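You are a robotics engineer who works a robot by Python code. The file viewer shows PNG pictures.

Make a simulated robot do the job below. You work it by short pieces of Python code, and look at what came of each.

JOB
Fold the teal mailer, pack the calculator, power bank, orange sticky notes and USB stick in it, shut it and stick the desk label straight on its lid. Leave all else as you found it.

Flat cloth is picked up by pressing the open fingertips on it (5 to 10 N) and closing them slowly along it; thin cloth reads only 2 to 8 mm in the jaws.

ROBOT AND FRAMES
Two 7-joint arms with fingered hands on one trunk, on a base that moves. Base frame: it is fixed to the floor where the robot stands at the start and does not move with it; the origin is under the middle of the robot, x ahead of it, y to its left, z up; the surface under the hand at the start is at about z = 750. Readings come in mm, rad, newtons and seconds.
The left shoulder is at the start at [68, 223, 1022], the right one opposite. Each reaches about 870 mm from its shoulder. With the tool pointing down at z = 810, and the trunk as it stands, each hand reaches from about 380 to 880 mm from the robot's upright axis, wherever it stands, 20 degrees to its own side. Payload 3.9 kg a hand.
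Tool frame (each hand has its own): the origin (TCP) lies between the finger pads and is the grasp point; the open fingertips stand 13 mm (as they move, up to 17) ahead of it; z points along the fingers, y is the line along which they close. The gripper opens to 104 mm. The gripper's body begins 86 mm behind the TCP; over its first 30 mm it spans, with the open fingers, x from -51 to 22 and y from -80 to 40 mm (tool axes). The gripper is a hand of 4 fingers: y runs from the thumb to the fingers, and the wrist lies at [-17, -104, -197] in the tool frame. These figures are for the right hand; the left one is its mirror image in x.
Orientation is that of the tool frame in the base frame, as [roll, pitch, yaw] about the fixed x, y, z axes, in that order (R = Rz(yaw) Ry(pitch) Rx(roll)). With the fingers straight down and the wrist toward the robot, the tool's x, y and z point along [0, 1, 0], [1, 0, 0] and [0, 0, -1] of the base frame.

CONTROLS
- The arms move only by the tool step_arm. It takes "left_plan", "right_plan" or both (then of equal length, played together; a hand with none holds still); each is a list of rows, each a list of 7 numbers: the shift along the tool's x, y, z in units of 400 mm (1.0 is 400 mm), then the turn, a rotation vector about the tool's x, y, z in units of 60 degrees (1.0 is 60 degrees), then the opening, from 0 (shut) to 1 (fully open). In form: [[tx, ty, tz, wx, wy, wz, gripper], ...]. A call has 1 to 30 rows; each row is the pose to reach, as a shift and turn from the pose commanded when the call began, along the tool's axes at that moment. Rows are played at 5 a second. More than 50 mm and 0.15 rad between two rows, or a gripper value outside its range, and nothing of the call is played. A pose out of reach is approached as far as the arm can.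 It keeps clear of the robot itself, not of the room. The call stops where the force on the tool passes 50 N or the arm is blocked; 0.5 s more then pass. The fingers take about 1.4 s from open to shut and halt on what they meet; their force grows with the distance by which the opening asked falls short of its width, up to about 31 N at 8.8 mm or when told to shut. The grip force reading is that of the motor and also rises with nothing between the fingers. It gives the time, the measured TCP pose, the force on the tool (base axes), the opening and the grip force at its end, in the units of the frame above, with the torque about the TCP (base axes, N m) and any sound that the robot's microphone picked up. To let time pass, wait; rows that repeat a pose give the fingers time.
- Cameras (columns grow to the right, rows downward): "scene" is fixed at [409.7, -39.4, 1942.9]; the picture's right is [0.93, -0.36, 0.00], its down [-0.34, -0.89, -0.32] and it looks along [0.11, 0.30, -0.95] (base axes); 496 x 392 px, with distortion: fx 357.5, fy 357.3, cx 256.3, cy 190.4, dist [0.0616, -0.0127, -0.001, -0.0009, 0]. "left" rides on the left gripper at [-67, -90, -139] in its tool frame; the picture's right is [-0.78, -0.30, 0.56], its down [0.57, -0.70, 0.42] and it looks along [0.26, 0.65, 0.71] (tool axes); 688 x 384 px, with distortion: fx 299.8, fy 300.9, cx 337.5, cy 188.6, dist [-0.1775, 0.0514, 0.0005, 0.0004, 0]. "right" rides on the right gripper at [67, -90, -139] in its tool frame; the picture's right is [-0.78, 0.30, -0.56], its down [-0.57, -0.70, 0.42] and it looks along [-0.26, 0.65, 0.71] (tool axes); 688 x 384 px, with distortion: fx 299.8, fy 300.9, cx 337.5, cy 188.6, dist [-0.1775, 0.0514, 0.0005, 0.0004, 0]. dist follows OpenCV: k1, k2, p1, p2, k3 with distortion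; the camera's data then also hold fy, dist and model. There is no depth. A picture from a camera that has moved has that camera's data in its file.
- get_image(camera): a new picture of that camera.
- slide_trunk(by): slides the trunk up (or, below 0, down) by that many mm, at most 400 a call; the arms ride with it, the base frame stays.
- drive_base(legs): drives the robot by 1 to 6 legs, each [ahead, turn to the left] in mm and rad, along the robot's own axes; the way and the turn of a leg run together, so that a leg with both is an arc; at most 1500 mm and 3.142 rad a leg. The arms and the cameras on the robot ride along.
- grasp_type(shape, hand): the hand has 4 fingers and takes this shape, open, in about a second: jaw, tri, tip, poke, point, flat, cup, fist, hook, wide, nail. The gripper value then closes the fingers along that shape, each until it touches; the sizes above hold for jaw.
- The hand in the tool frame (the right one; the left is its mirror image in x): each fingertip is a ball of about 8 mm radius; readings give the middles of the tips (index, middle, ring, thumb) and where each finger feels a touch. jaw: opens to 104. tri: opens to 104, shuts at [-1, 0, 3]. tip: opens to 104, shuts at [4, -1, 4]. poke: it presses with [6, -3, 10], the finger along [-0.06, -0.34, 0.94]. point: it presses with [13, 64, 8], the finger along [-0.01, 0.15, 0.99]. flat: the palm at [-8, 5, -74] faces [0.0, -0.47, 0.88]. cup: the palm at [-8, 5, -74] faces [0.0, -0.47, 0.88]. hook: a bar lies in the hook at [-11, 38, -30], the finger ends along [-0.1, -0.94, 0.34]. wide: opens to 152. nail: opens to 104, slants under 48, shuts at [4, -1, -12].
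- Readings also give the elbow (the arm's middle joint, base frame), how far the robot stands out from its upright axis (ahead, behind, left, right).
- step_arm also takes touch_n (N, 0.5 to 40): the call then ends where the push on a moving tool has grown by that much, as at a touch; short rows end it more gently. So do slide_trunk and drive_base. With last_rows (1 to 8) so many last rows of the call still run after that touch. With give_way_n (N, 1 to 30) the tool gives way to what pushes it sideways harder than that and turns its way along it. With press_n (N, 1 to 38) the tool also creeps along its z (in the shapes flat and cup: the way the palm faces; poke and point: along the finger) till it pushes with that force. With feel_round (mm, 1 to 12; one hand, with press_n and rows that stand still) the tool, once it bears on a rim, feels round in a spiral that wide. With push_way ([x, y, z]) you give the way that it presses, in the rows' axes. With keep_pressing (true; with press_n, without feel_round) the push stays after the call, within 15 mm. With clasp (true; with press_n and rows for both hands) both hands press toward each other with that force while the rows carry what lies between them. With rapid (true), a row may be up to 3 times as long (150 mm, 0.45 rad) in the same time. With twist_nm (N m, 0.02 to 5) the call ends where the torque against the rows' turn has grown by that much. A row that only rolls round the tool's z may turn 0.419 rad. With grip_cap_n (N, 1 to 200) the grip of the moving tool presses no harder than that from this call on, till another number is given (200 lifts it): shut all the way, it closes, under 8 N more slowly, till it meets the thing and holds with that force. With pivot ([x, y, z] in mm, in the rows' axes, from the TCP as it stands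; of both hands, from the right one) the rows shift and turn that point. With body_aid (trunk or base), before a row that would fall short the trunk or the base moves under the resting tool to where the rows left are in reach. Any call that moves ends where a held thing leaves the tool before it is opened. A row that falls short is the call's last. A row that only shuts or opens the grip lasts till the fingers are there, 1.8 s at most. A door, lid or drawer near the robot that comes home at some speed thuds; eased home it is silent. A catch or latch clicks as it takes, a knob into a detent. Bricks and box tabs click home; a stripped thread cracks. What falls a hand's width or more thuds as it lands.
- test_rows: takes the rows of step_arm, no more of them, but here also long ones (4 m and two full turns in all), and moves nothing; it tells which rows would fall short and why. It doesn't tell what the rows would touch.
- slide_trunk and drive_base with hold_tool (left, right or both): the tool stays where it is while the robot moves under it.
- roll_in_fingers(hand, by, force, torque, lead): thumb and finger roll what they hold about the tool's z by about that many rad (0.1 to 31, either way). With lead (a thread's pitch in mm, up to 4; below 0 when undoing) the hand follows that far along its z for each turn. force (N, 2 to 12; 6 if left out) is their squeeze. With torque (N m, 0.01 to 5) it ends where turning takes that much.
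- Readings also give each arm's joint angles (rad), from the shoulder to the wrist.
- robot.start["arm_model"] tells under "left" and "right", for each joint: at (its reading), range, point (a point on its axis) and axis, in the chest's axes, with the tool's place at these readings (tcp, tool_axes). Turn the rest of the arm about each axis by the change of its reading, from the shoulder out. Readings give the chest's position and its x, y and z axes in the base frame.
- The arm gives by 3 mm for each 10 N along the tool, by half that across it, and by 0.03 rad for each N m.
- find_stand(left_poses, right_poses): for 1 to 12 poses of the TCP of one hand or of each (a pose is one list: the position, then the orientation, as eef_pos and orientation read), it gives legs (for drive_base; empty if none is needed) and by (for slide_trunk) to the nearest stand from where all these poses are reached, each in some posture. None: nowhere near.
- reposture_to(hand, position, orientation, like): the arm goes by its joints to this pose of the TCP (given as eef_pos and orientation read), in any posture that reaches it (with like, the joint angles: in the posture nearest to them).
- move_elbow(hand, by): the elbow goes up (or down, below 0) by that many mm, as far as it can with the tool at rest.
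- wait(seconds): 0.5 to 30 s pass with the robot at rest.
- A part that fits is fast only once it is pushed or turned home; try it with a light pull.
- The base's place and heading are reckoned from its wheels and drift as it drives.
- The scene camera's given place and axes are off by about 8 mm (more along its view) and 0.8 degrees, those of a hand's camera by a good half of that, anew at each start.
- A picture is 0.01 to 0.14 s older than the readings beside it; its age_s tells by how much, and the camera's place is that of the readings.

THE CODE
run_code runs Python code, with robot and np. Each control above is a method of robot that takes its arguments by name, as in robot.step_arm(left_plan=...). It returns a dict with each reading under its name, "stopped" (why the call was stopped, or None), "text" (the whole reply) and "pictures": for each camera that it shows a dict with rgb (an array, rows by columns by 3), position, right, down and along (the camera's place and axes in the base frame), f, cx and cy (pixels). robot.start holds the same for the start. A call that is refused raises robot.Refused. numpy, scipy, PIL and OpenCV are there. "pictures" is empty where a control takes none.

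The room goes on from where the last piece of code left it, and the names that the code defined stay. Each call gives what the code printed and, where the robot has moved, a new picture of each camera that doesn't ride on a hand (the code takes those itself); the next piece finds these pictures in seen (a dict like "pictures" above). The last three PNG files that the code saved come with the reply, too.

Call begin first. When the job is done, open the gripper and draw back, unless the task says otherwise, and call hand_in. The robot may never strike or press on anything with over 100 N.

Request:
begin()

```text
The code runs in /workdir/runs/start0.
t: 0.0
left_eef_pos: [383.1, 437.2, 954.0]
left_orientation: [3.14, 0.0, 1.571]
left_wrist_force: [-1.2, -0.4, -0.1]
left_ft_torque: [0.04, 0.02, -0.02]
left_grip_width: 103.8
left_gripper_force: 0.0
left_shape: jaw
left_fingertips: [[-12.4, 60.0, 3.9], [11.2, 60.9, 4.0], [35.0, 60.2, -0.5], [-0.2, -59.6, 0.4]]
left_joint angles: [-0.119, 0.956, 0.845, 2.409, 1.283, -1.869, 0.319]
left_elbow: [63.4, 468.3, 874.0]
right_eef_pos: [505.7, 16.1, 971.3]
right_orientation: [3.142, -0.001, 1.571]
right_wrist_force: [0.0, 0.0, -0.4]
right_ft_torque: [0.02, 0.06, 0.0]
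right_grip_width: 103.6
right_gripper_force: 0.0
right_shape: jaw
right_fingertips: [[12.3, 58.9, 2.8], [-10.5, 60.2, 3.8], [-35.5, 59.7, 0.4], [0.1, -60.0, 0.3]]
right_joint angles: [1.614, 0.853, -1.011, 1.812, -1.929, 1.651, -1.899]
right_elbow: [352.2, -333.5, 1105.4]
trunk travel left (down, up): [-475.0, 465.0]
robot x, y, heading: [-2.3, -1.2, 0.003]
stands out: [582.0, 235.0, 545.0, 400.0]
chest position: [0.5, -0.4, 1023.0]
chest axes: [[1.0, 0.0, -0.0001], [0.0, 1.0, -0.0001], [0.0001, 0.0001, 1.0]]
at 0 s; pictures: scene
```

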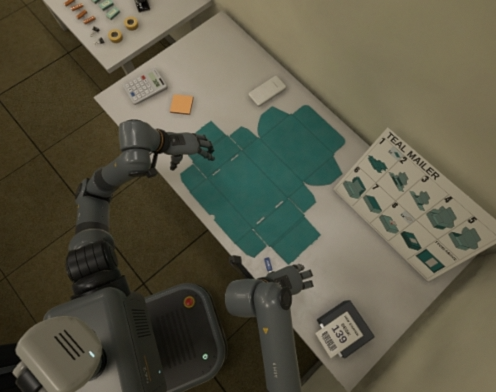

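```python
from PIL import Image
import cv2, json, os
print(robot.start.keys())
print(robot.start['arm_model'])
for c in ['scene','left','right']:
    r=robot.get_image(camera=c)
    p=r['pictures'][c]
    print({k:v for k,v in p.items() if k!='rgb'})
    im=Image.fromarray(p['rgb'])
    if c=='scene': im=im.resize((im.width*3,im.height*3),Image.LANCZOS)
    else: im=im.resize((im.width*2,im.height*2),Image.LANCZOS)
    im.save(c+'.png')
print(r['text'])
```

```text
dict_keys(['stopped', 'text', 't', 'left_eef_pos', 'left_orientation', 'left_wrist_force', 'left_ft_torque', 'left_grip_width', 'left_gripper_force', 'left_shape', 'left_fingertips', 'left_joint angles', 'left_elbow', 'right_eef_pos', 'right_orientation', 'right_wrist_force', 'right_ft_torque', 'right_grip_width', 'right_gripper_force', 'right_shape', 'right_fingertips', 'right_joint angles', 'right_elbow', 'trunk travel left (down, up)', 'robot x, y, heading', 'stands out', 'chest position', 'chest axes', 'pictures', 'arm_model'])
{'left': {'at': [-0.11938, 0.95574, 0.84474, 2.40821, 1.28352, -1.86907, 0.31974], 'range': [[-1.15192, 2.96706], [-0.40143, 2.56563], [-2.56563, 2.56563], [0.03491, 2.51327], [-2.86234, 2.86234], [-2.00713, 2.00713], [-3.00197, 3.00197]], 'point': [[69.9, 153.4, 0.1], [67.4, 222.9, 0.2], [59.2, 293.6, -49.3], [61.4, 472.2, -149.1], [135.0, 465.7, -63.6], [277.4, 454.5, 129.0], [310.5, 454.5, 85.1]], 'axis': [[0.0, -0.9553, -0.2956], [0.9929, 0.0352, -0.1137], [0.0944, -0.8152, 0.5714], [0.6943, -0.3575, -0.6246], [-0.5477, 0.3006, -0.7808], [-0.251, -0.9493, -0.1894], [-0.602, -0.0001, 0.7985]], 'slides': [False, False, False, False, False, False, False], 'tcp': [381.9, 437.7, -67.5], 'tool_axes': [[-0.0001, 1.0, 0.0001], [1.0, 0.0001, 0.0003], [0.0003, 0.0001, -1.0]]}, 'right': {'at':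 [1.61408, 0.85416, -1.01107, 1.81218, -1.92929, 1.65178, -1.89839], 'range': [[-1.15192, 2.96706], [-0.40143, 2.56563], [-2.56563, 2.56563], [0.03491, 2.51327], [-2.86234, 2.86234], [-2.00713, 2.00713], [-3.00197, 3.00197]], 'point': [[69.9, -153.7, 0.1], [90.4, -216.9, 20.5], [164.1, -259.5, 37.1], [348.6, -333.7, 85.0], [398.8, -239.0, 120.8], [400.3, -0.5, 145.5], [433.4, -0.4, 101.6]], 'axis': [[0.0, -0.9554, 0.2954], [0.0434, -0.2951, -0.9545], [0.8495, -0.4919, 0.1907], [-0.3159, -0.1848, 0.9306], [0.2071, 0.9438, 0.2578], [-0.7561, 0.3216, -0.5699], [0.6019, 0.0002, -0.7985]], 'slides': [False, False, False, False, False, False, False], 'tcp': [504.7, 16.4, -51.0], 'tool_axes': [[-0.0002, 1.0, 0.0001], [1.0, 0.0002, 0.0002], [0.0002, 0.0001, -1.0]]}}
{'position': array([ 409.7,  -39.4, 1942.9]), 'right': array([ 0.9347, -0.3555,  0.    ]), 'down': array([-0.337 , -0.886 , -0.3186]), 'along': array([ 0.1133,  0.2978, -0.9479]), 'f': 357.5, 'cx': 256.3, 'cy': 190.4, 'fy': 357.3, 'dist': array([ 0.0616, -0.0127, -0.001 , -0.0009,  0.    ]), 'model': 'radial', 'age_s': 0.082}
{'position': array([ 292.6,  372.1, 1093.8]), 'right': array([-0.2965, -0.7761, -0.5566]), 'down': array([-0.7021,  0.5722, -0.4239]), 'along': array([ 0.6474,  0.265 , -0.7146]), 'f': 299.8, 'cx': 337.5, 'cy': 188.6, 'fy': 300.9, 'dist': array([-0.1775,  0.0514,  0.0005,  0.0004,  0.    ]), 'model': 'radial', 'age_s': 0.096}
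{'position': array([ 415.3,   83.6, 1110.3]), 'right': array([ 0.2953, -0.7761,  0.5571]), 'down': array([-0.7018, -0.572 , -0.4247]), 'along': array([ 0.6483, -0.2655, -0.7136]), 'f': 299.8, 'cx': 337.5, 'cy': 188.6, 'fy': 300.9, 'dist': array([-0.1775,  0.0514,  0.0005,  0.0004,  0.    ]), 'model': 'radial', 'age_s': 0.102}
taken
at 0 s; pictures: scene.png, left.png, right.png
```

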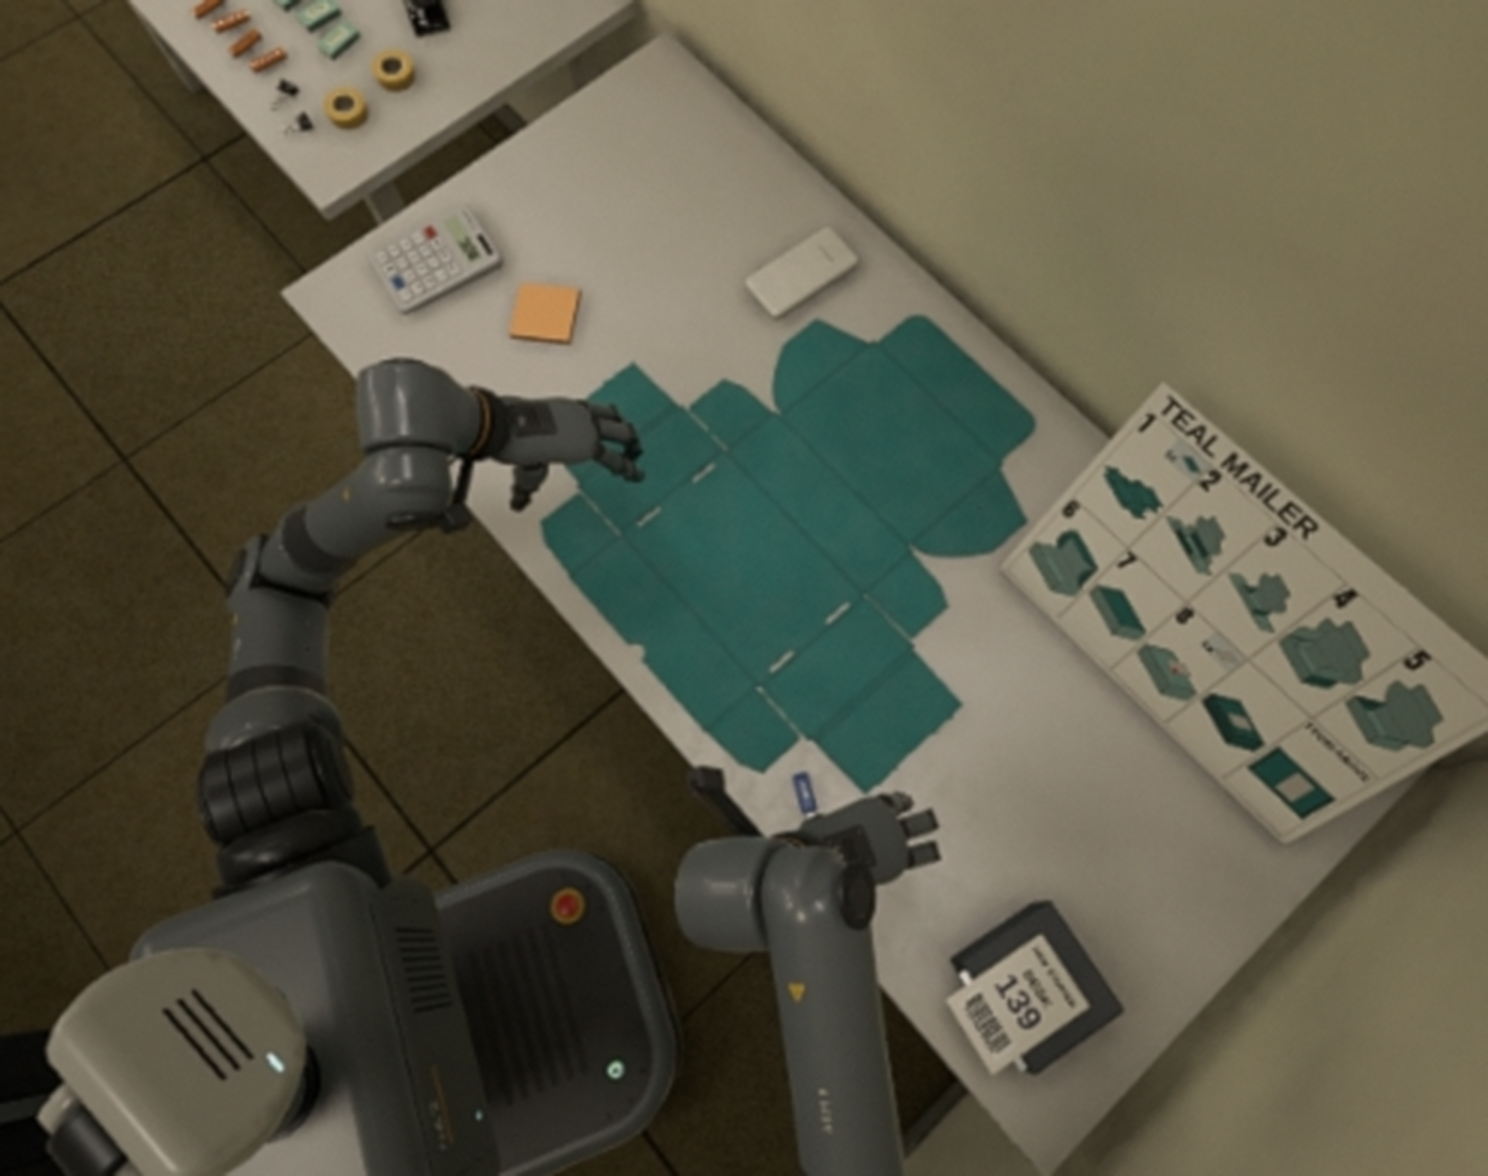

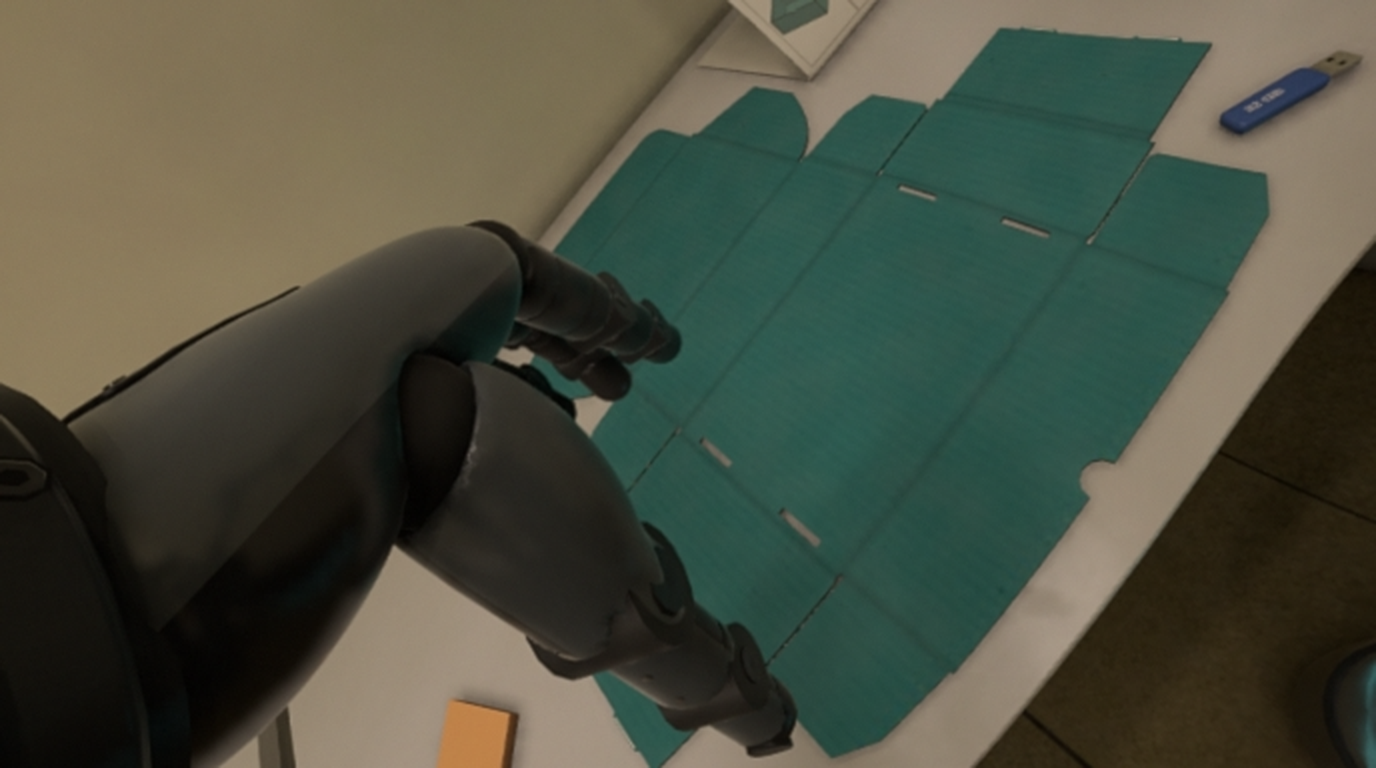

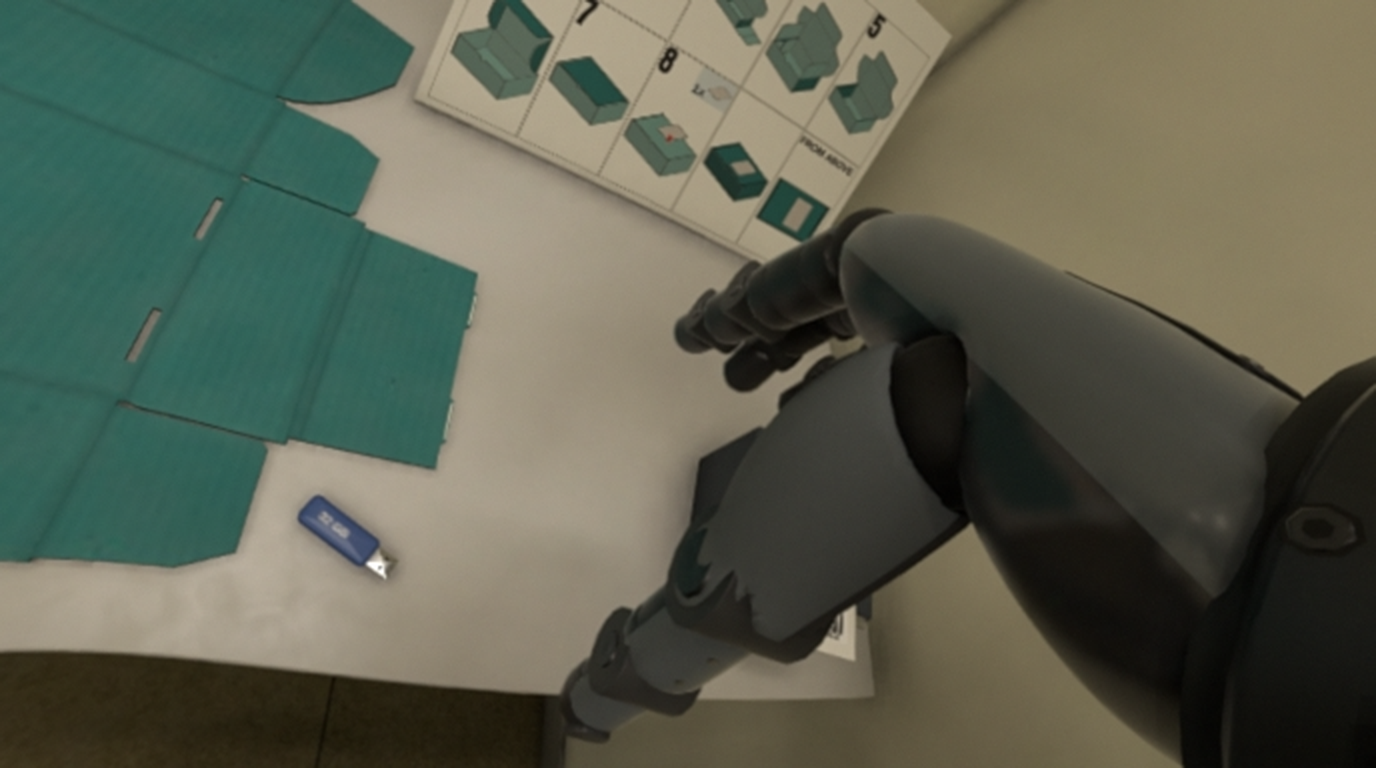

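```python
import time
from scipy.spatial.transform import Rotation as Rot, Slerp
from PIL import ImageDraw
np.set_printoptions(precision=3,suppress=True,linewidth=150)
def Kd(p): return np.array([[p['f'],0,p['cx']],[0,p['fy'],p['cy']],[0,0,1.]]), np.array(p['dist'],float)
def camR(p):
    M=np.array([p['right'],p['down'],p['along']],float)
    u,s,vt=np.linalg.svd(M); return u@vt
def proj(p,P):
    P=np.asarray(P,float); sh=P.shape[:-1]
    Q=(P.reshape(-1,3)-p['position'])@camR(p).T
    z=np.where(Q[:,2]>1e-3,Q[:,2],np.nan)
    x=Q[:,0]/z;y=Q[:,1]/z
    k1,k2,p1,p2,k3=p['dist']; r2=x*x+y*y
    d=1+k1*r2+k2*r2*r2+k3*r2**3
    xd=x*d+2*p1*x*y+p2*(r2+2*x*x); yd=y*d+p1*(r2+2*y*y)+2*p2*x*y
    uv=np.stack([xd*p['f']+p['cx'],yd*p['fy']+p['cy']],-1)
    uv[r2>3.5]=np.nan
    return uv.reshape(sh+(2,))
def ray(p,uv):
    K,d=Kd(p)
    n=cv2.undistortPointsIter(np.array(uv,float).reshape(-1,1,2),K,d,None,None,(cv2.TERM_CRITERIA_COUNT|cv2.TERM_CRITERIA_EPS,100,1e-9)).reshape(-1,2)
    v=np.c_[n,np.ones(len(n))]@camR(p)
    return v/np.linalg.norm(v,axis=1,keepdims=True)
def onz(p,uv,z):
    v=ray(p,uv); t=(z-p['position'][2])/v[:,2]
    return p['position']+v*t[:,None]
def topview(p,x0,x1,y0,y1,z=750,s=1.0,grid=50,T=None):
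    # picture: up=+x, left=+y
    xs=x1-np.arange(int((x1-x0)*s))/s; ys=y1-np.arange(int((y1-y0)*s))/s
    X,Y=np.meshgrid(xs,ys,indexing='ij')
    P=np.stack([X,Y,np.full_like(X,z)],-1)
    if T is not None: P=P@T[:3,:3].T+T[:3,3]
    uv=np.nan_to_num(proj(p,P),nan=-10).astype(np.float32)
    im=cv2.remap(p['rgb'],uv[...,0],uv[...,1],cv2.INTER_CUBIC)
    im=Image.fromarray(im); d=ImageDraw.Draw(im,'RGBA')
    if grid:
        for x in range(int(np.ceil(x0/grid))*grid,int(x1)+1,grid):
            r_=(x1-x)*s; d.line([(0,r_),(im.width,r_)],fill=(255,255,0,60)); d.text((2,r_),str(x),fill=(255,0,0,255))
        for y in range(int(np.ceil(y0/grid))*grid,int(y1)+1,grid):
            c=(y1-y)*s; d.line([(c,0),(c,im.height)],fill=(255,255,0,60)); d.text((c+2,2),str(y),fill=(255,0,0,255))
    return im
def pic(c): return robot.get_image(camera=c)['pictures'][c]
P0={c:pic(c) for c in ['scene','left','right']}
topview(P0['scene'],100,1200,-500,1100,s=0.9).save('a.png')
topview(P0['left'],250,1000,-100,700,s=1.4).save('b.png')
topview(P0['right'],300,1100,-400,500,s=1.4).save('c.png')
```

```text
at 0 s; pictures: a.png, b.png, c.png
```

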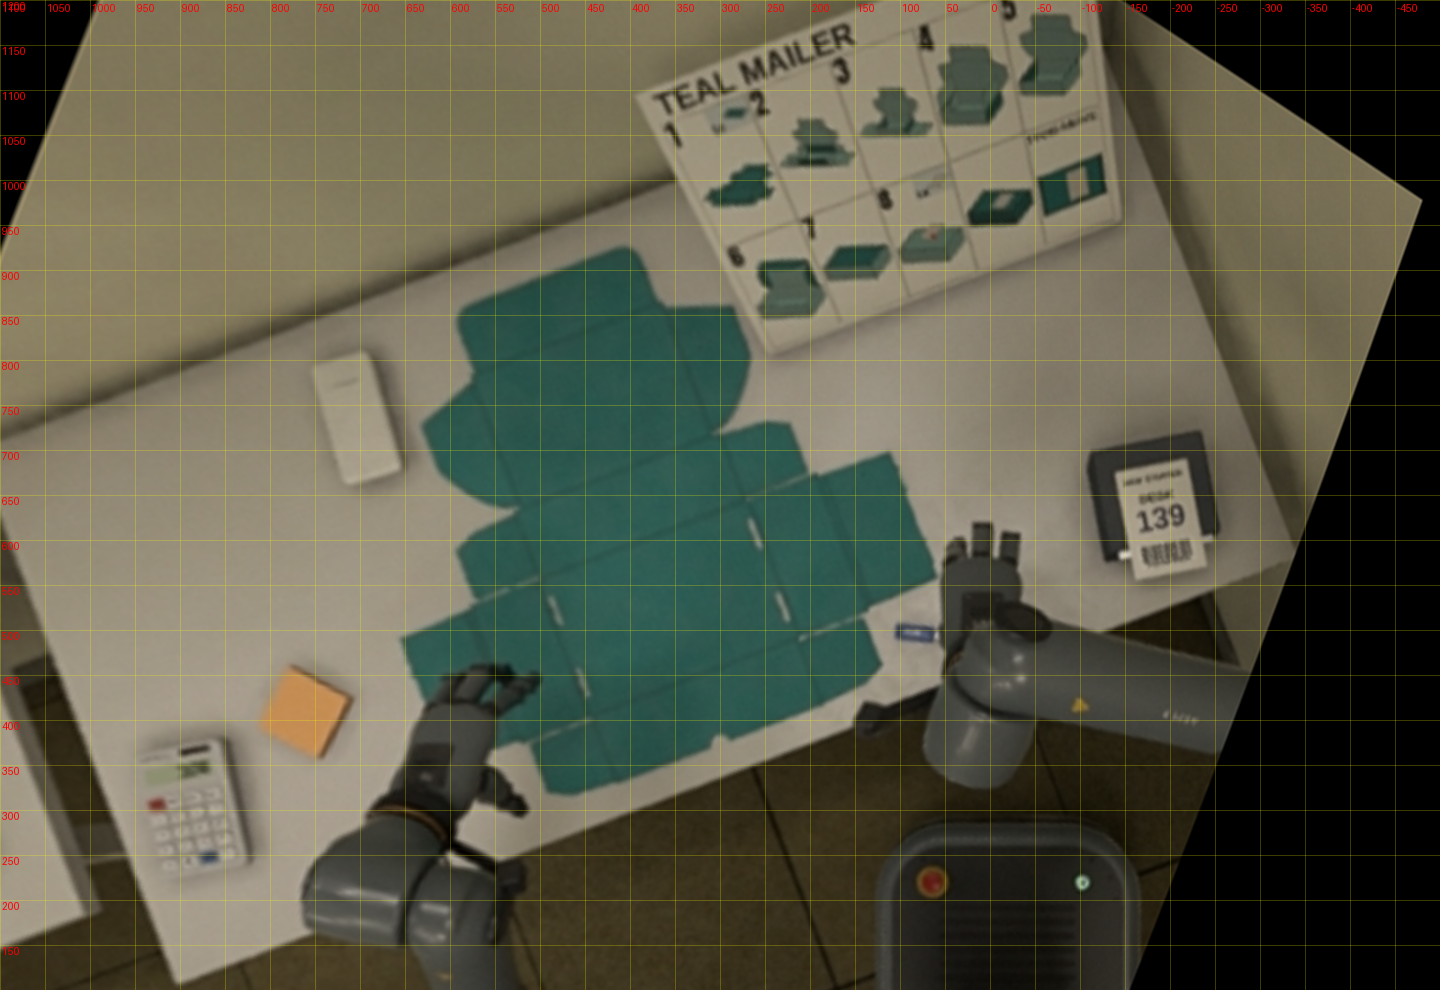

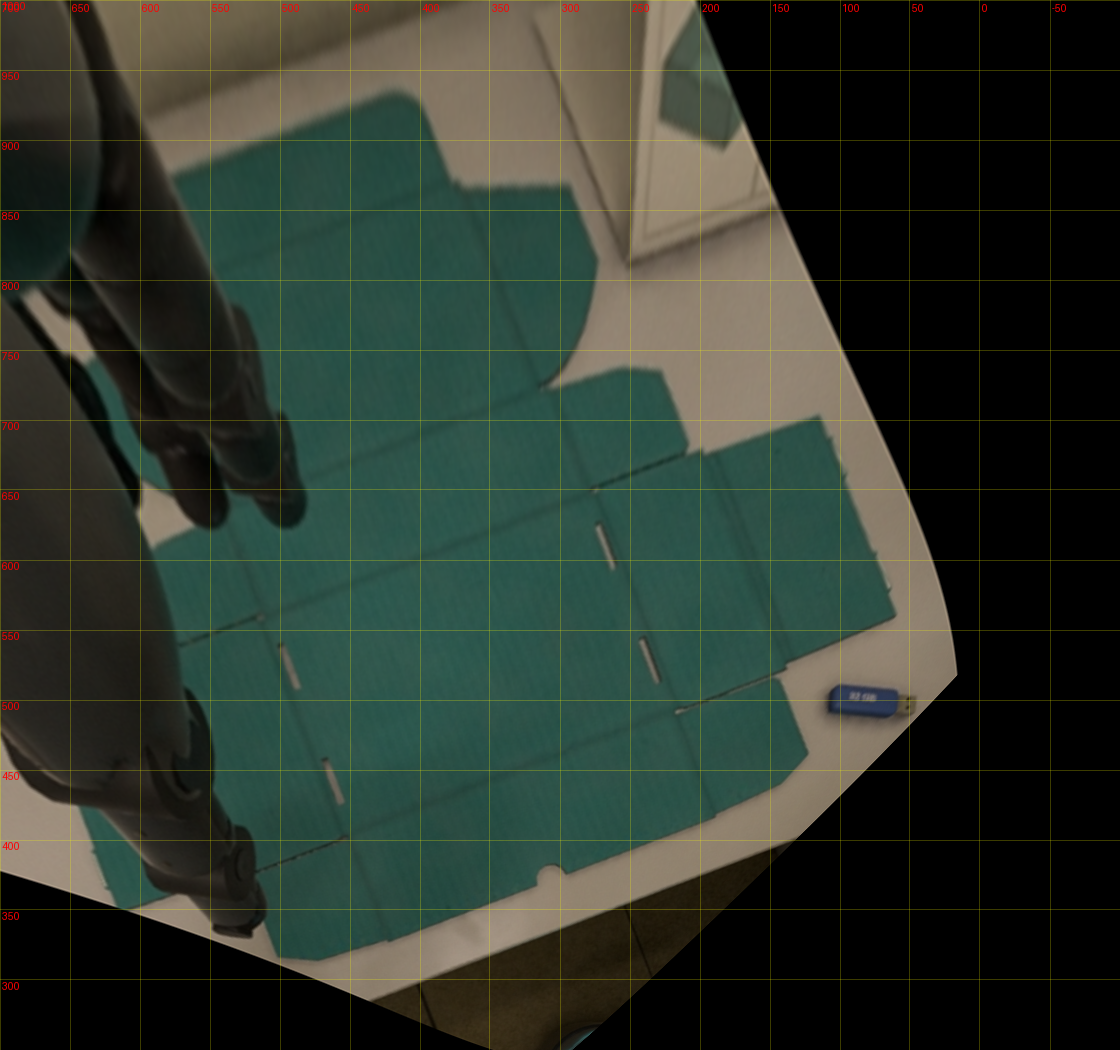

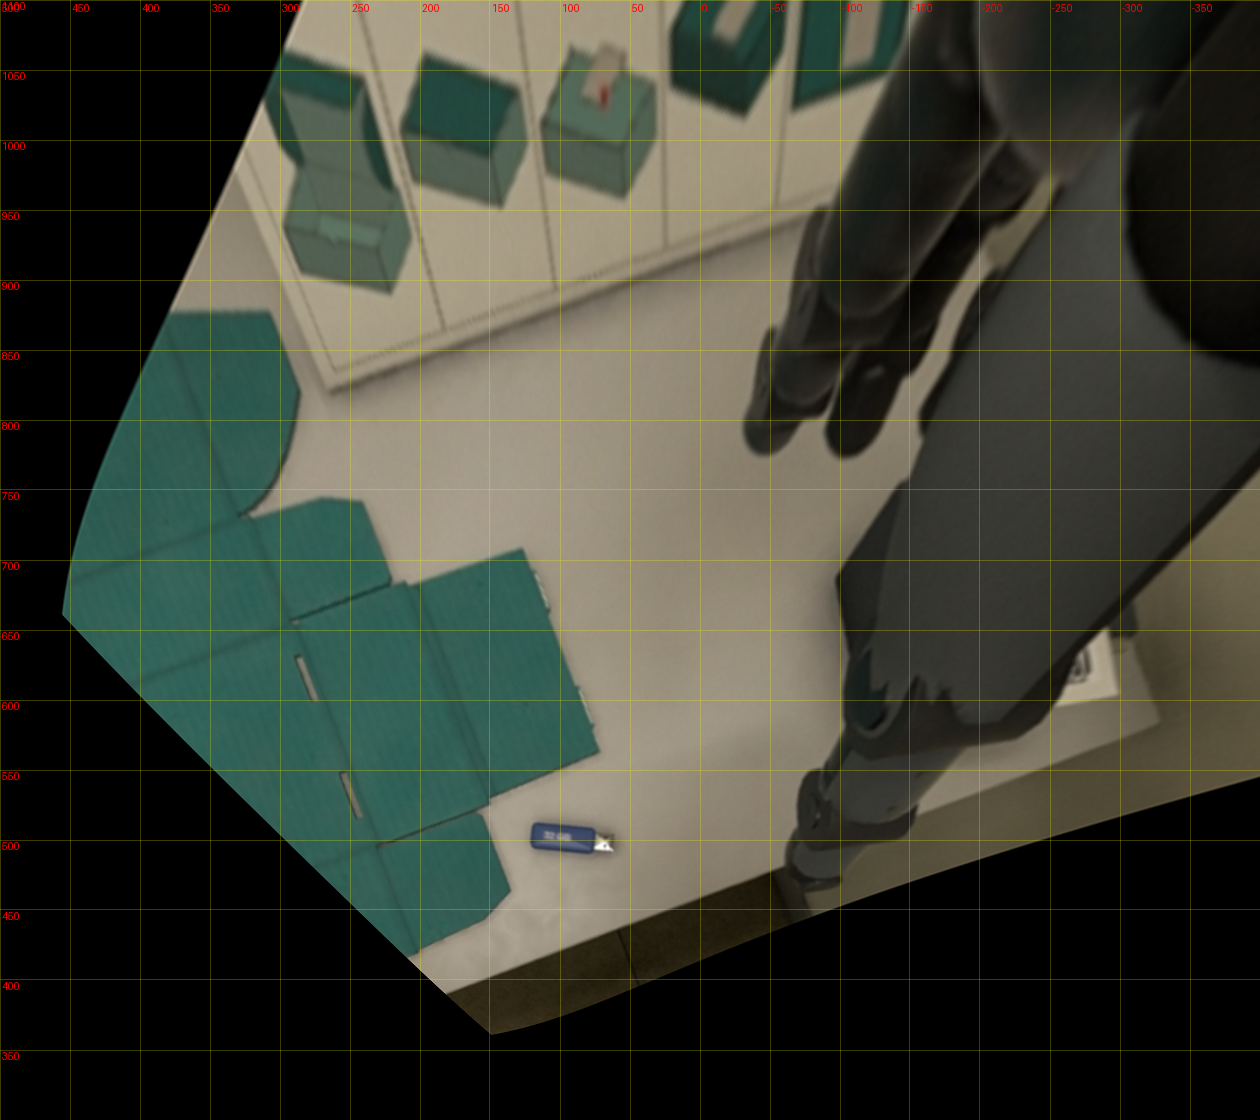

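```python
S=dict(robot.start)
H=['left','right']
def rpy2R(o): return Rot.from_euler('xyz',o).as_matrix()
def R2rpy(R): return Rot.from_matrix(R).as_euler('xyz')
def meas(h): return np.array(S[h+'_eef_pos'],float), rpy2R(S[h+'_orientation'])
CMD={h:meas(h) for h in H}; GR={h:1.0 for h in H}
def upd(r):
    for k,v in r.items():
        if k not in('pictures',): S[k]=v
    return r
def sync(hs=H):
    for h in hs: CMD[h]=meas(h)
def rv(v): return Rot.from_rotvec(v).as_matrix()
def Rx(a): return rv([np.radians(a),0,0])
def Ry(a): return rv([0,np.radians(a),0])
def Rz(a): return rv([0,0,np.radians(a)])
def ang(Ra,Rb): return np.linalg.norm(Rot.from_matrix(Ra.T@Rb).as_rotvec())
def row(h,p,R,g,base=None):
    p0,R0=base or CMD[h]
    return list(R0.T@(np.asarray(p)-p0)/400)+list(Rot.from_matrix(R0.T@R).as_rotvec()/(np.pi/3))+[float(g)]
def interp(a,b,n):
    (p0,R0,g0),(p1,R1,g1)=a,b
    w=Rot.from_matrix(R0.T@R1).as_rotvec()
    return [(p0+(p1-p0)*i/n, R0@rv(w*i/n), g0+(g1-g0)*i/n) for i in range(1,n+1)]
def nsteps(a,b,step,astep): return max(1,int(np.ceil(max(np.linalg.norm(a[0]-b[0])/step, ang(a[1],b[1])/astep)-1e-6)))
def play(plans,verbose=True,**kw):
    # plans: {hand:[(p,R,g),...]}
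    n=len(next(iter(plans.values()))); r=None
    for i in range(0,n,30):
        args={h+'_plan':[row(h,*x) for x in pl[i:i+30]] for h,pl in plans.items()}
        r=upd(robot.step_arm(**args,**kw))
        for h,pl in plans.items():
            x=pl[i:i+30][-1]; CMD[h]=(np.array(x[0],float),x[1]); GR[h]=x[2]
        if r['stopped']:
            print('STOPPED:',r['stopped']); sync(list(plans)); break
    if verbose:
        for h in plans: show(h)
    return r
def show(h):
    p,R=meas(h)
    print(h,'t',S['t'],'pos',p,'err',p-CMD[h][0],'aerr %.3f'%ang(R,CMD[h][1]),'F',S[h+'_wrist_force'],'w',S[h+'_grip_width'],'gf',S[h+'_gripper_force'])
def go(h,p=None,R=None,g=None,step=35,astep=0.13,**kw):
    a=(CMD[h][0],CMD[h][1],GR[h]); b=(a[0] if p is None else np.array(p,float),a[1] if R is None else R,a[2] if g is None else g)
    return play({h:interp(a,b,nsteps(a,b,step,astep))},**kw)
def test(h,poses):
    r=robot.test_rows(**{h+'_plan':[row(h,p,R,GR[h]) for p,R in poses]})
    return r['text']
CAMP={'right':np.array([67,-90,-139.]),'left':np.array([-67,-90,-139.])}
DOWN=np.array([[0,1,0],[1,0,0],[0,0,-1.]]).T
def save(p,name,s=2,crop=None,gain=1.3):
    a=np.clip(p['rgb'].astype(float)*gain,0,255).astype(np.uint8)
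    im=Image.fromarray(a)
    if crop: im=im.crop(crop)
    im=im.resize((int(im.width*s),int(im.height*s)),Image.LANCZOS); im.save(name); return im
R=Rz(25)@DOWN
print(test('right',[(np.array([760,0,980.]),R)]))
print(test('right',[(np.array([760,0,980.]),Rz(25)@Ry(-15)@DOWN)]))
```

```text
right hand would fall short: row 1 (row 1: joint 7 at its end (1 is at the shoulder); short by 23.0 mm and 0.035 rad; another posture of the arm reaches the last pose; with body_aid the robot looks for a place from which the rows are in reach)
right fingertips at the last pose, as now bent (base frame): [[808.0, 36.0, 977.0], [818.0, 16.0, 976.0], [827.0, -6.0, 980.0], [705.0, -25.0, 979.0]]
every row is in reach
right fingertips at the last pose, as now bent (base frame): [[806.0, 36.0, 992.0], [817.0, 15.0, 992.0], [826.0, -7.0, 995.0], [707.0, -24.0, 963.0]]
at 0 s; pictures: scene
```

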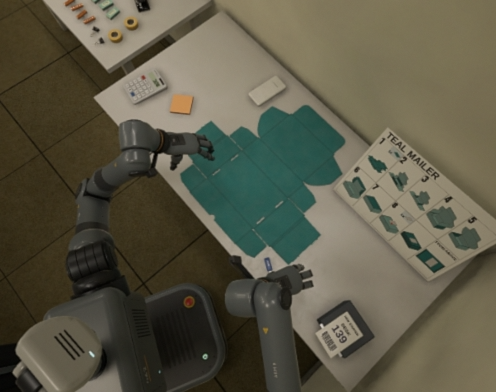

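```python
go('right',[700,20,1010],Rz(25)@Ry(-20)@DOWN)
p=pic('right'); save(p,'a.png',2.2)
```

```text
right t 1.8 pos [ 700.2   19.3 1009.7] err [ 0.2 -0.7 -0.3] aerr 0.006 F [-0.4, -0.2, -0.4] w 103.7 gf 0.0
at 2 s; pictures: scene, a.png
```

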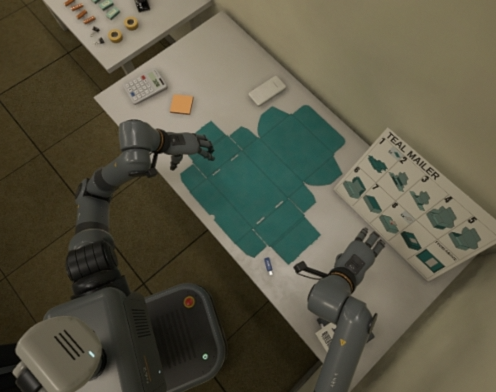

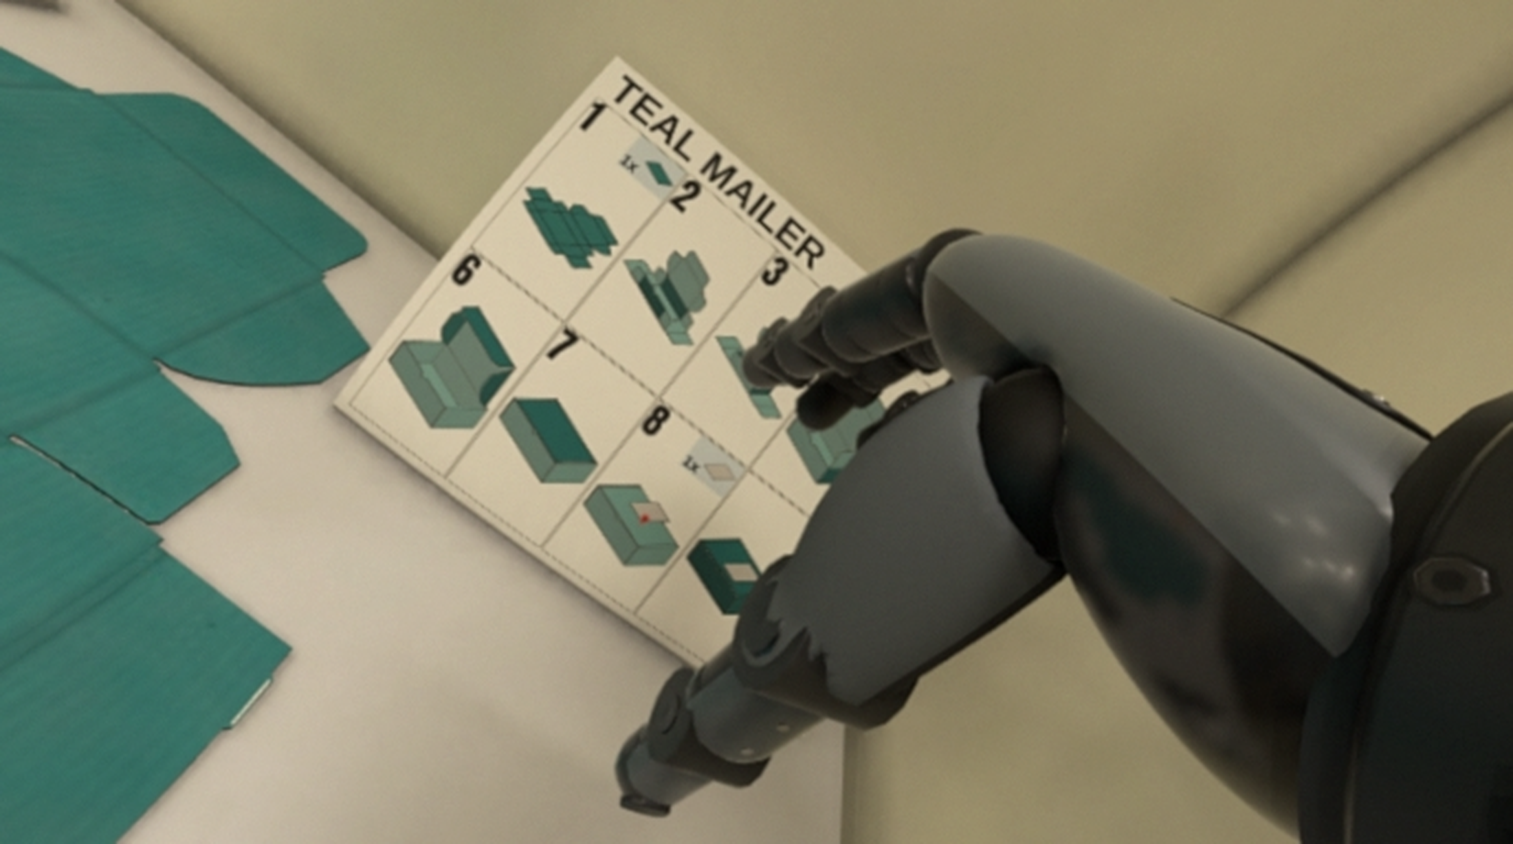

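```python
def tri(obs):
    A=np.zeros((3,3));b=np.zeros(3)
    rs=[]
    for p,uv in obs:
        v=ray(p,[uv])[0]; M=np.eye(3)-np.outer(v,v); A+=M;b+=M@p['position']; rs.append((M,p['position']))
    X=np.linalg.solve(A,b)
    return X,[round(float(np.linalg.norm(M@(X-c))),1) for M,c in rs]
TL=tri([(P0['scene'],(1165/3,383/3)),(p,(617/2.2,57/2.2))]);print(TL)
BL=tri([(P0['scene'],(1001/3,568/3)),(p,(333/2.2,405/2.2))]);print(BL)
p1=p
go('right',[780,-110,1010],Rz(20)@Ry(-20)@DOWN)
p=pic('right'); save(p,'a.png',2.2)
```

```text
(array([ 934.12 ,  296.285, 1025.193]), [6.4, 6.4])
(array([790.706, 238.153, 785.836]), [6.7, 6.7])
right t 3.4 pos [ 778.6 -110.8 1009.6] err [-1.4 -0.8 -0.4] aerr 0.005 F [-0.9, 0.0, 0.2] w 103.7 gf 0.1
at 3 s; pictures: scene, a.png
```

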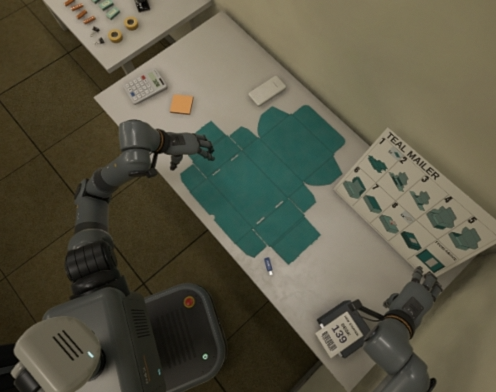

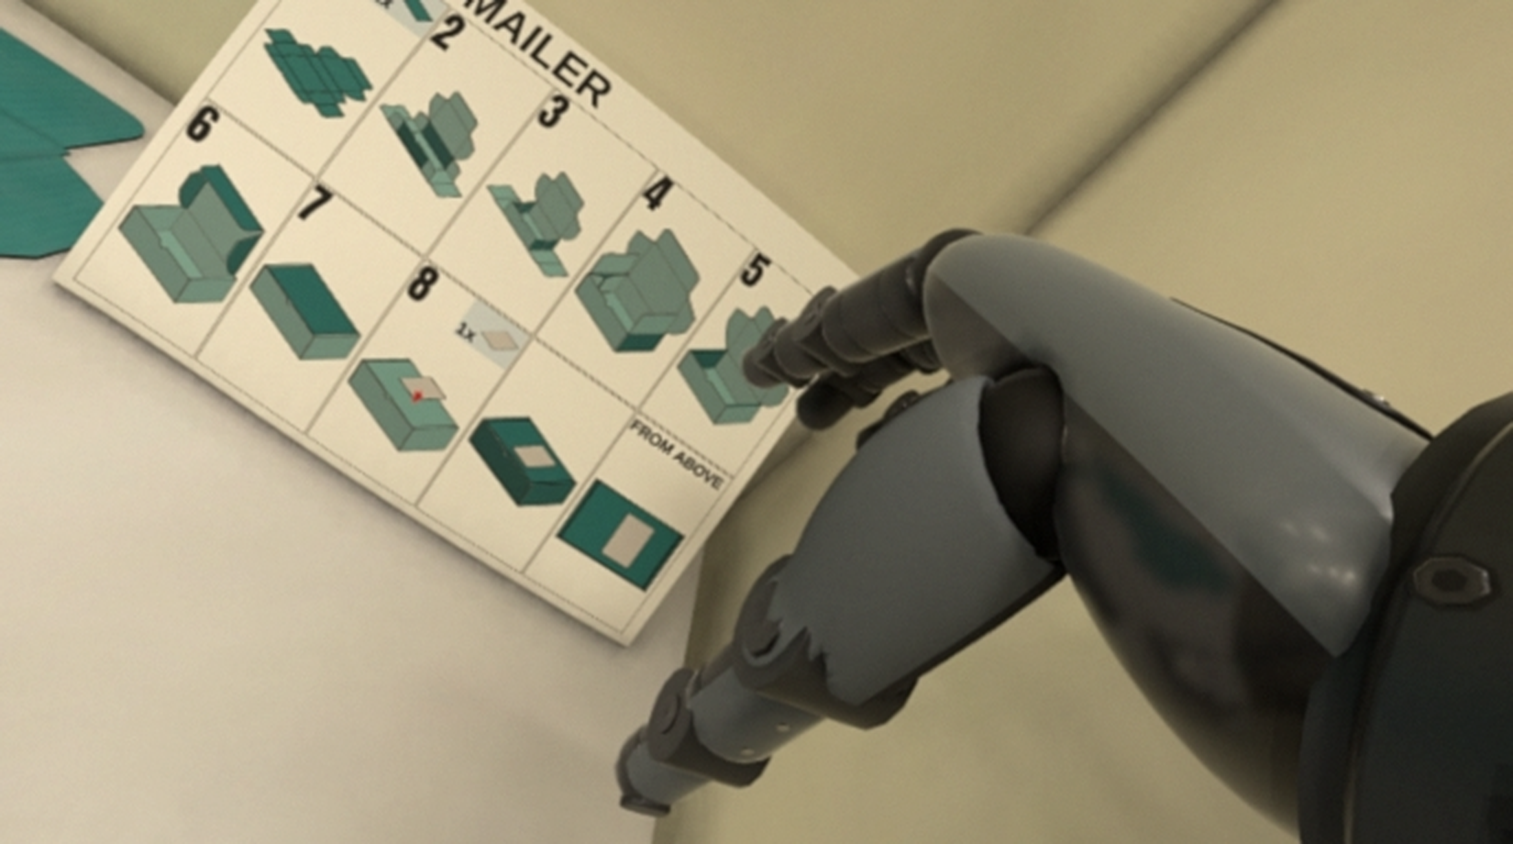

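```python
p2=p
BL=tri([(p2,(55/2.2,281/2.2)),(p1,(333/2.2,405/2.2))]);print(BL)
def planeview(p,O,U,V,w,h,s):
    us=np.arange(int(w*s))/s; vs=np.arange(int(h*s))/s
    VV,UU=np.meshgrid(vs,us,indexing='ij')
    P=O+UU[...,None]*U+VV[...,None]*V
    uv=np.nan_to_num(proj(p,P),nan=-10).astype(np.float32)
    return cv2.remap(p['rgb'],uv[...,0],uv[...,1],cv2.INTER_LANCZOS4)
U=Rz(20.5)@np.array([0,-1,0.]); B=onz(p2,[(55/2.2,281/2.2)],752)[0]; print(B, onz(p2,[(625/2.2,645/2.2)],752))
v=ray(p1,[(617/2.2,57/2.2)])[0]; t=((B-p1['position'])@U)/(v@U); print(p1['position']+v*t)
V=B-np.array([945,305,1005.]); V-=U*(V@U); L=np.linalg.norm(V); V/=L
O=B-V*L
Image.fromarray(planeview(p2,O-U*10,U,V,460,L+10,3.4)).save('a.png')
Image.fromarray(planeview(p1,O-U*10,U,V,300,L+10,4)).save('b.png')
```

```text
(array([812.519, 267.289, 750.038]), [1.4, 1.4])
[812.828 266.782 752.   ] [[ 962.468 -134.25   752.   ]]
[ 956.455  320.482 1018.925]
at 3 s; pictures: a.png, b.png
```

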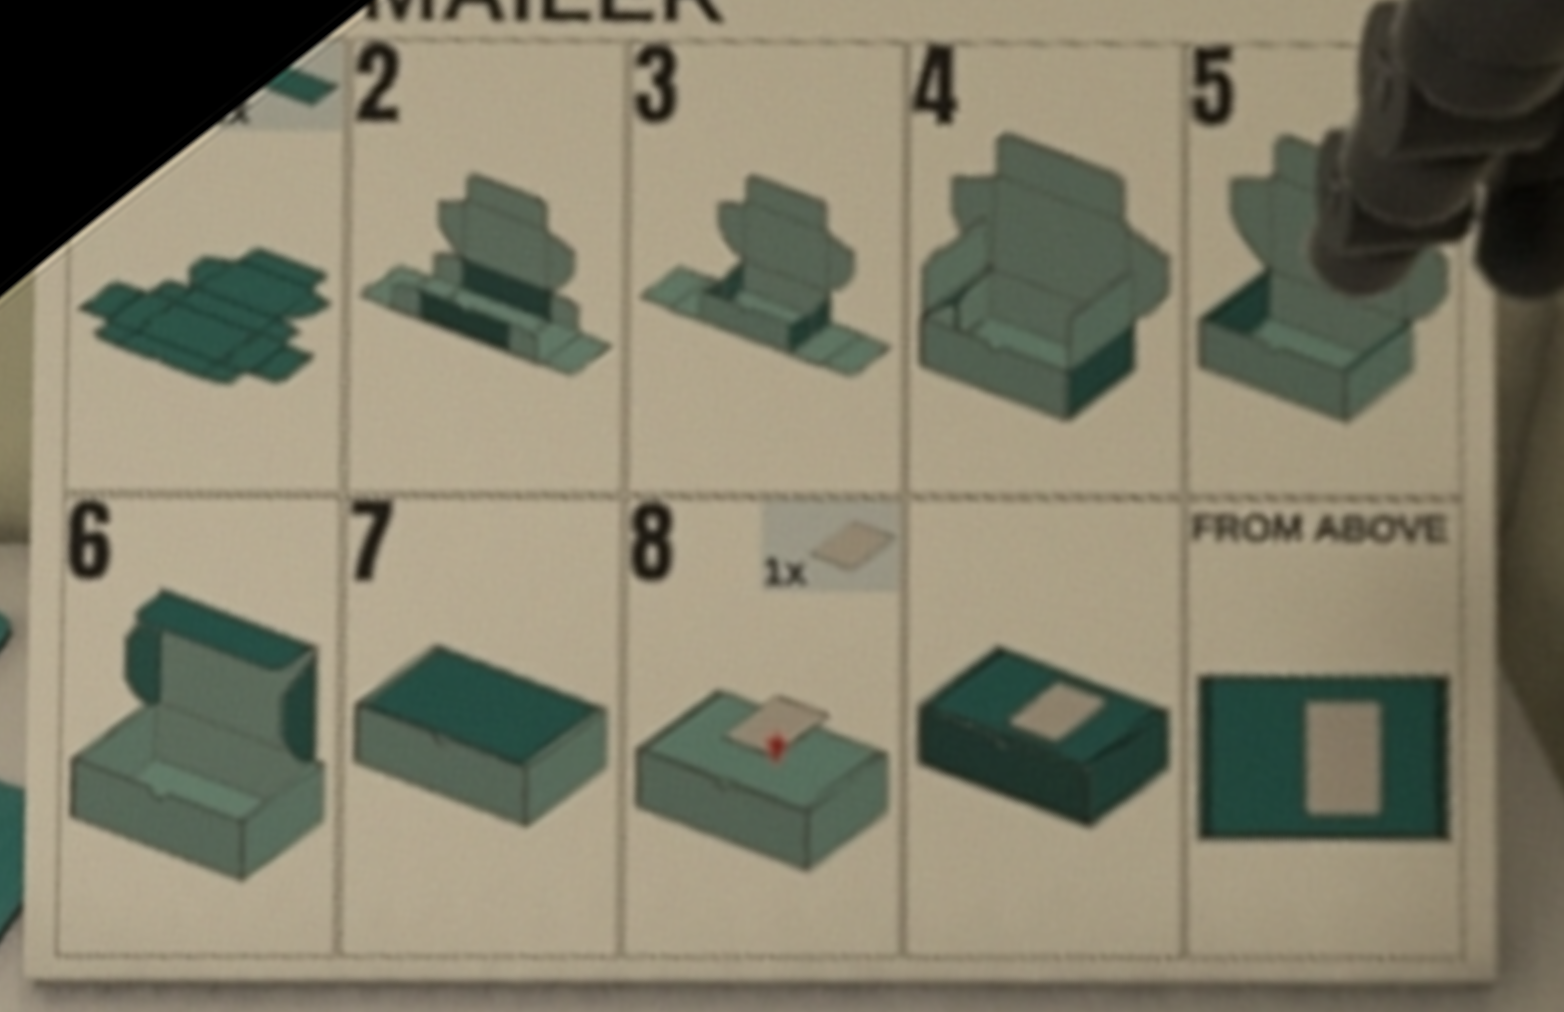

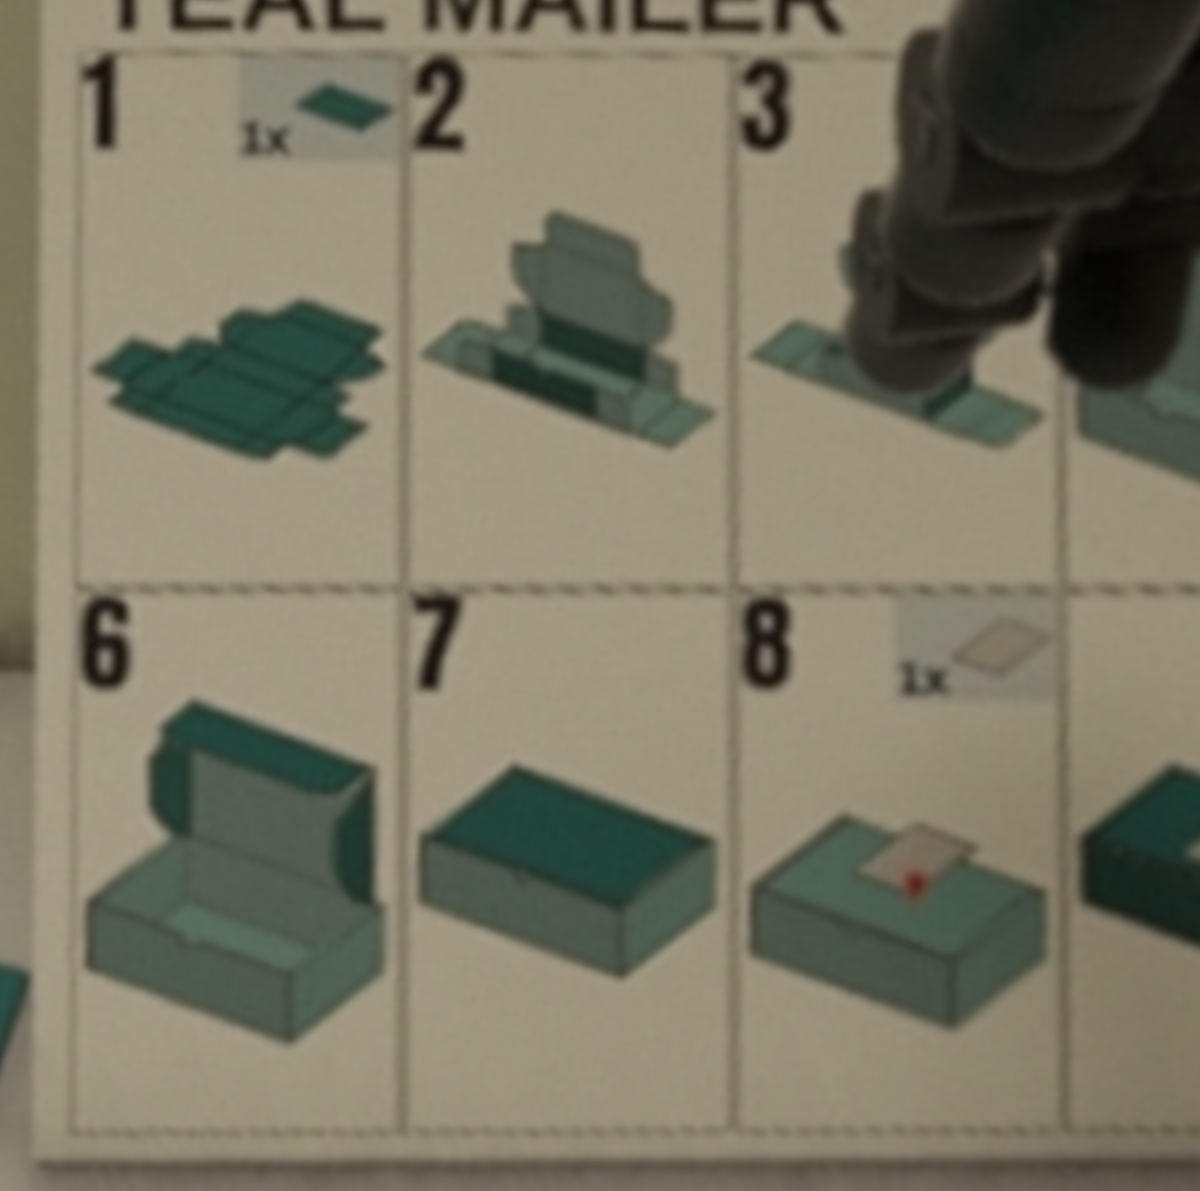

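```python
go('right',[620,-230,1000],Rz(20)@Ry(-5)@DOWN)
pa=pic('right'); save(pa,'a.png',2)
go('right',[520,-260,930],Rz(30)@Ry(-15)@DOWN)
pb=pic('right'); save(pb,'b.png',2)
```

```text
STOPPED: stopped in row 5 (right hand): the arm was blocked; the commanded pose is now the measured one
right t 4.7 pos [ 700.  -167.4 1003.5] err [0. 0. 0.] aerr 0.000 F [0.6, -0.1, -0.2] w 103.8 gf 0.1
STOPPED: stopped in row 2 (right hand): the arm was blocked; the commanded pose is now the measured one
right t 6.0 pos [ 680.9 -160.5  998.6] err [0. 0. 0.] aerr 0.000 F [0.4, -0.2, 0.4] w 103.8 gf 0.1
at 6 s; pictures: scene, a.png, b.png
```

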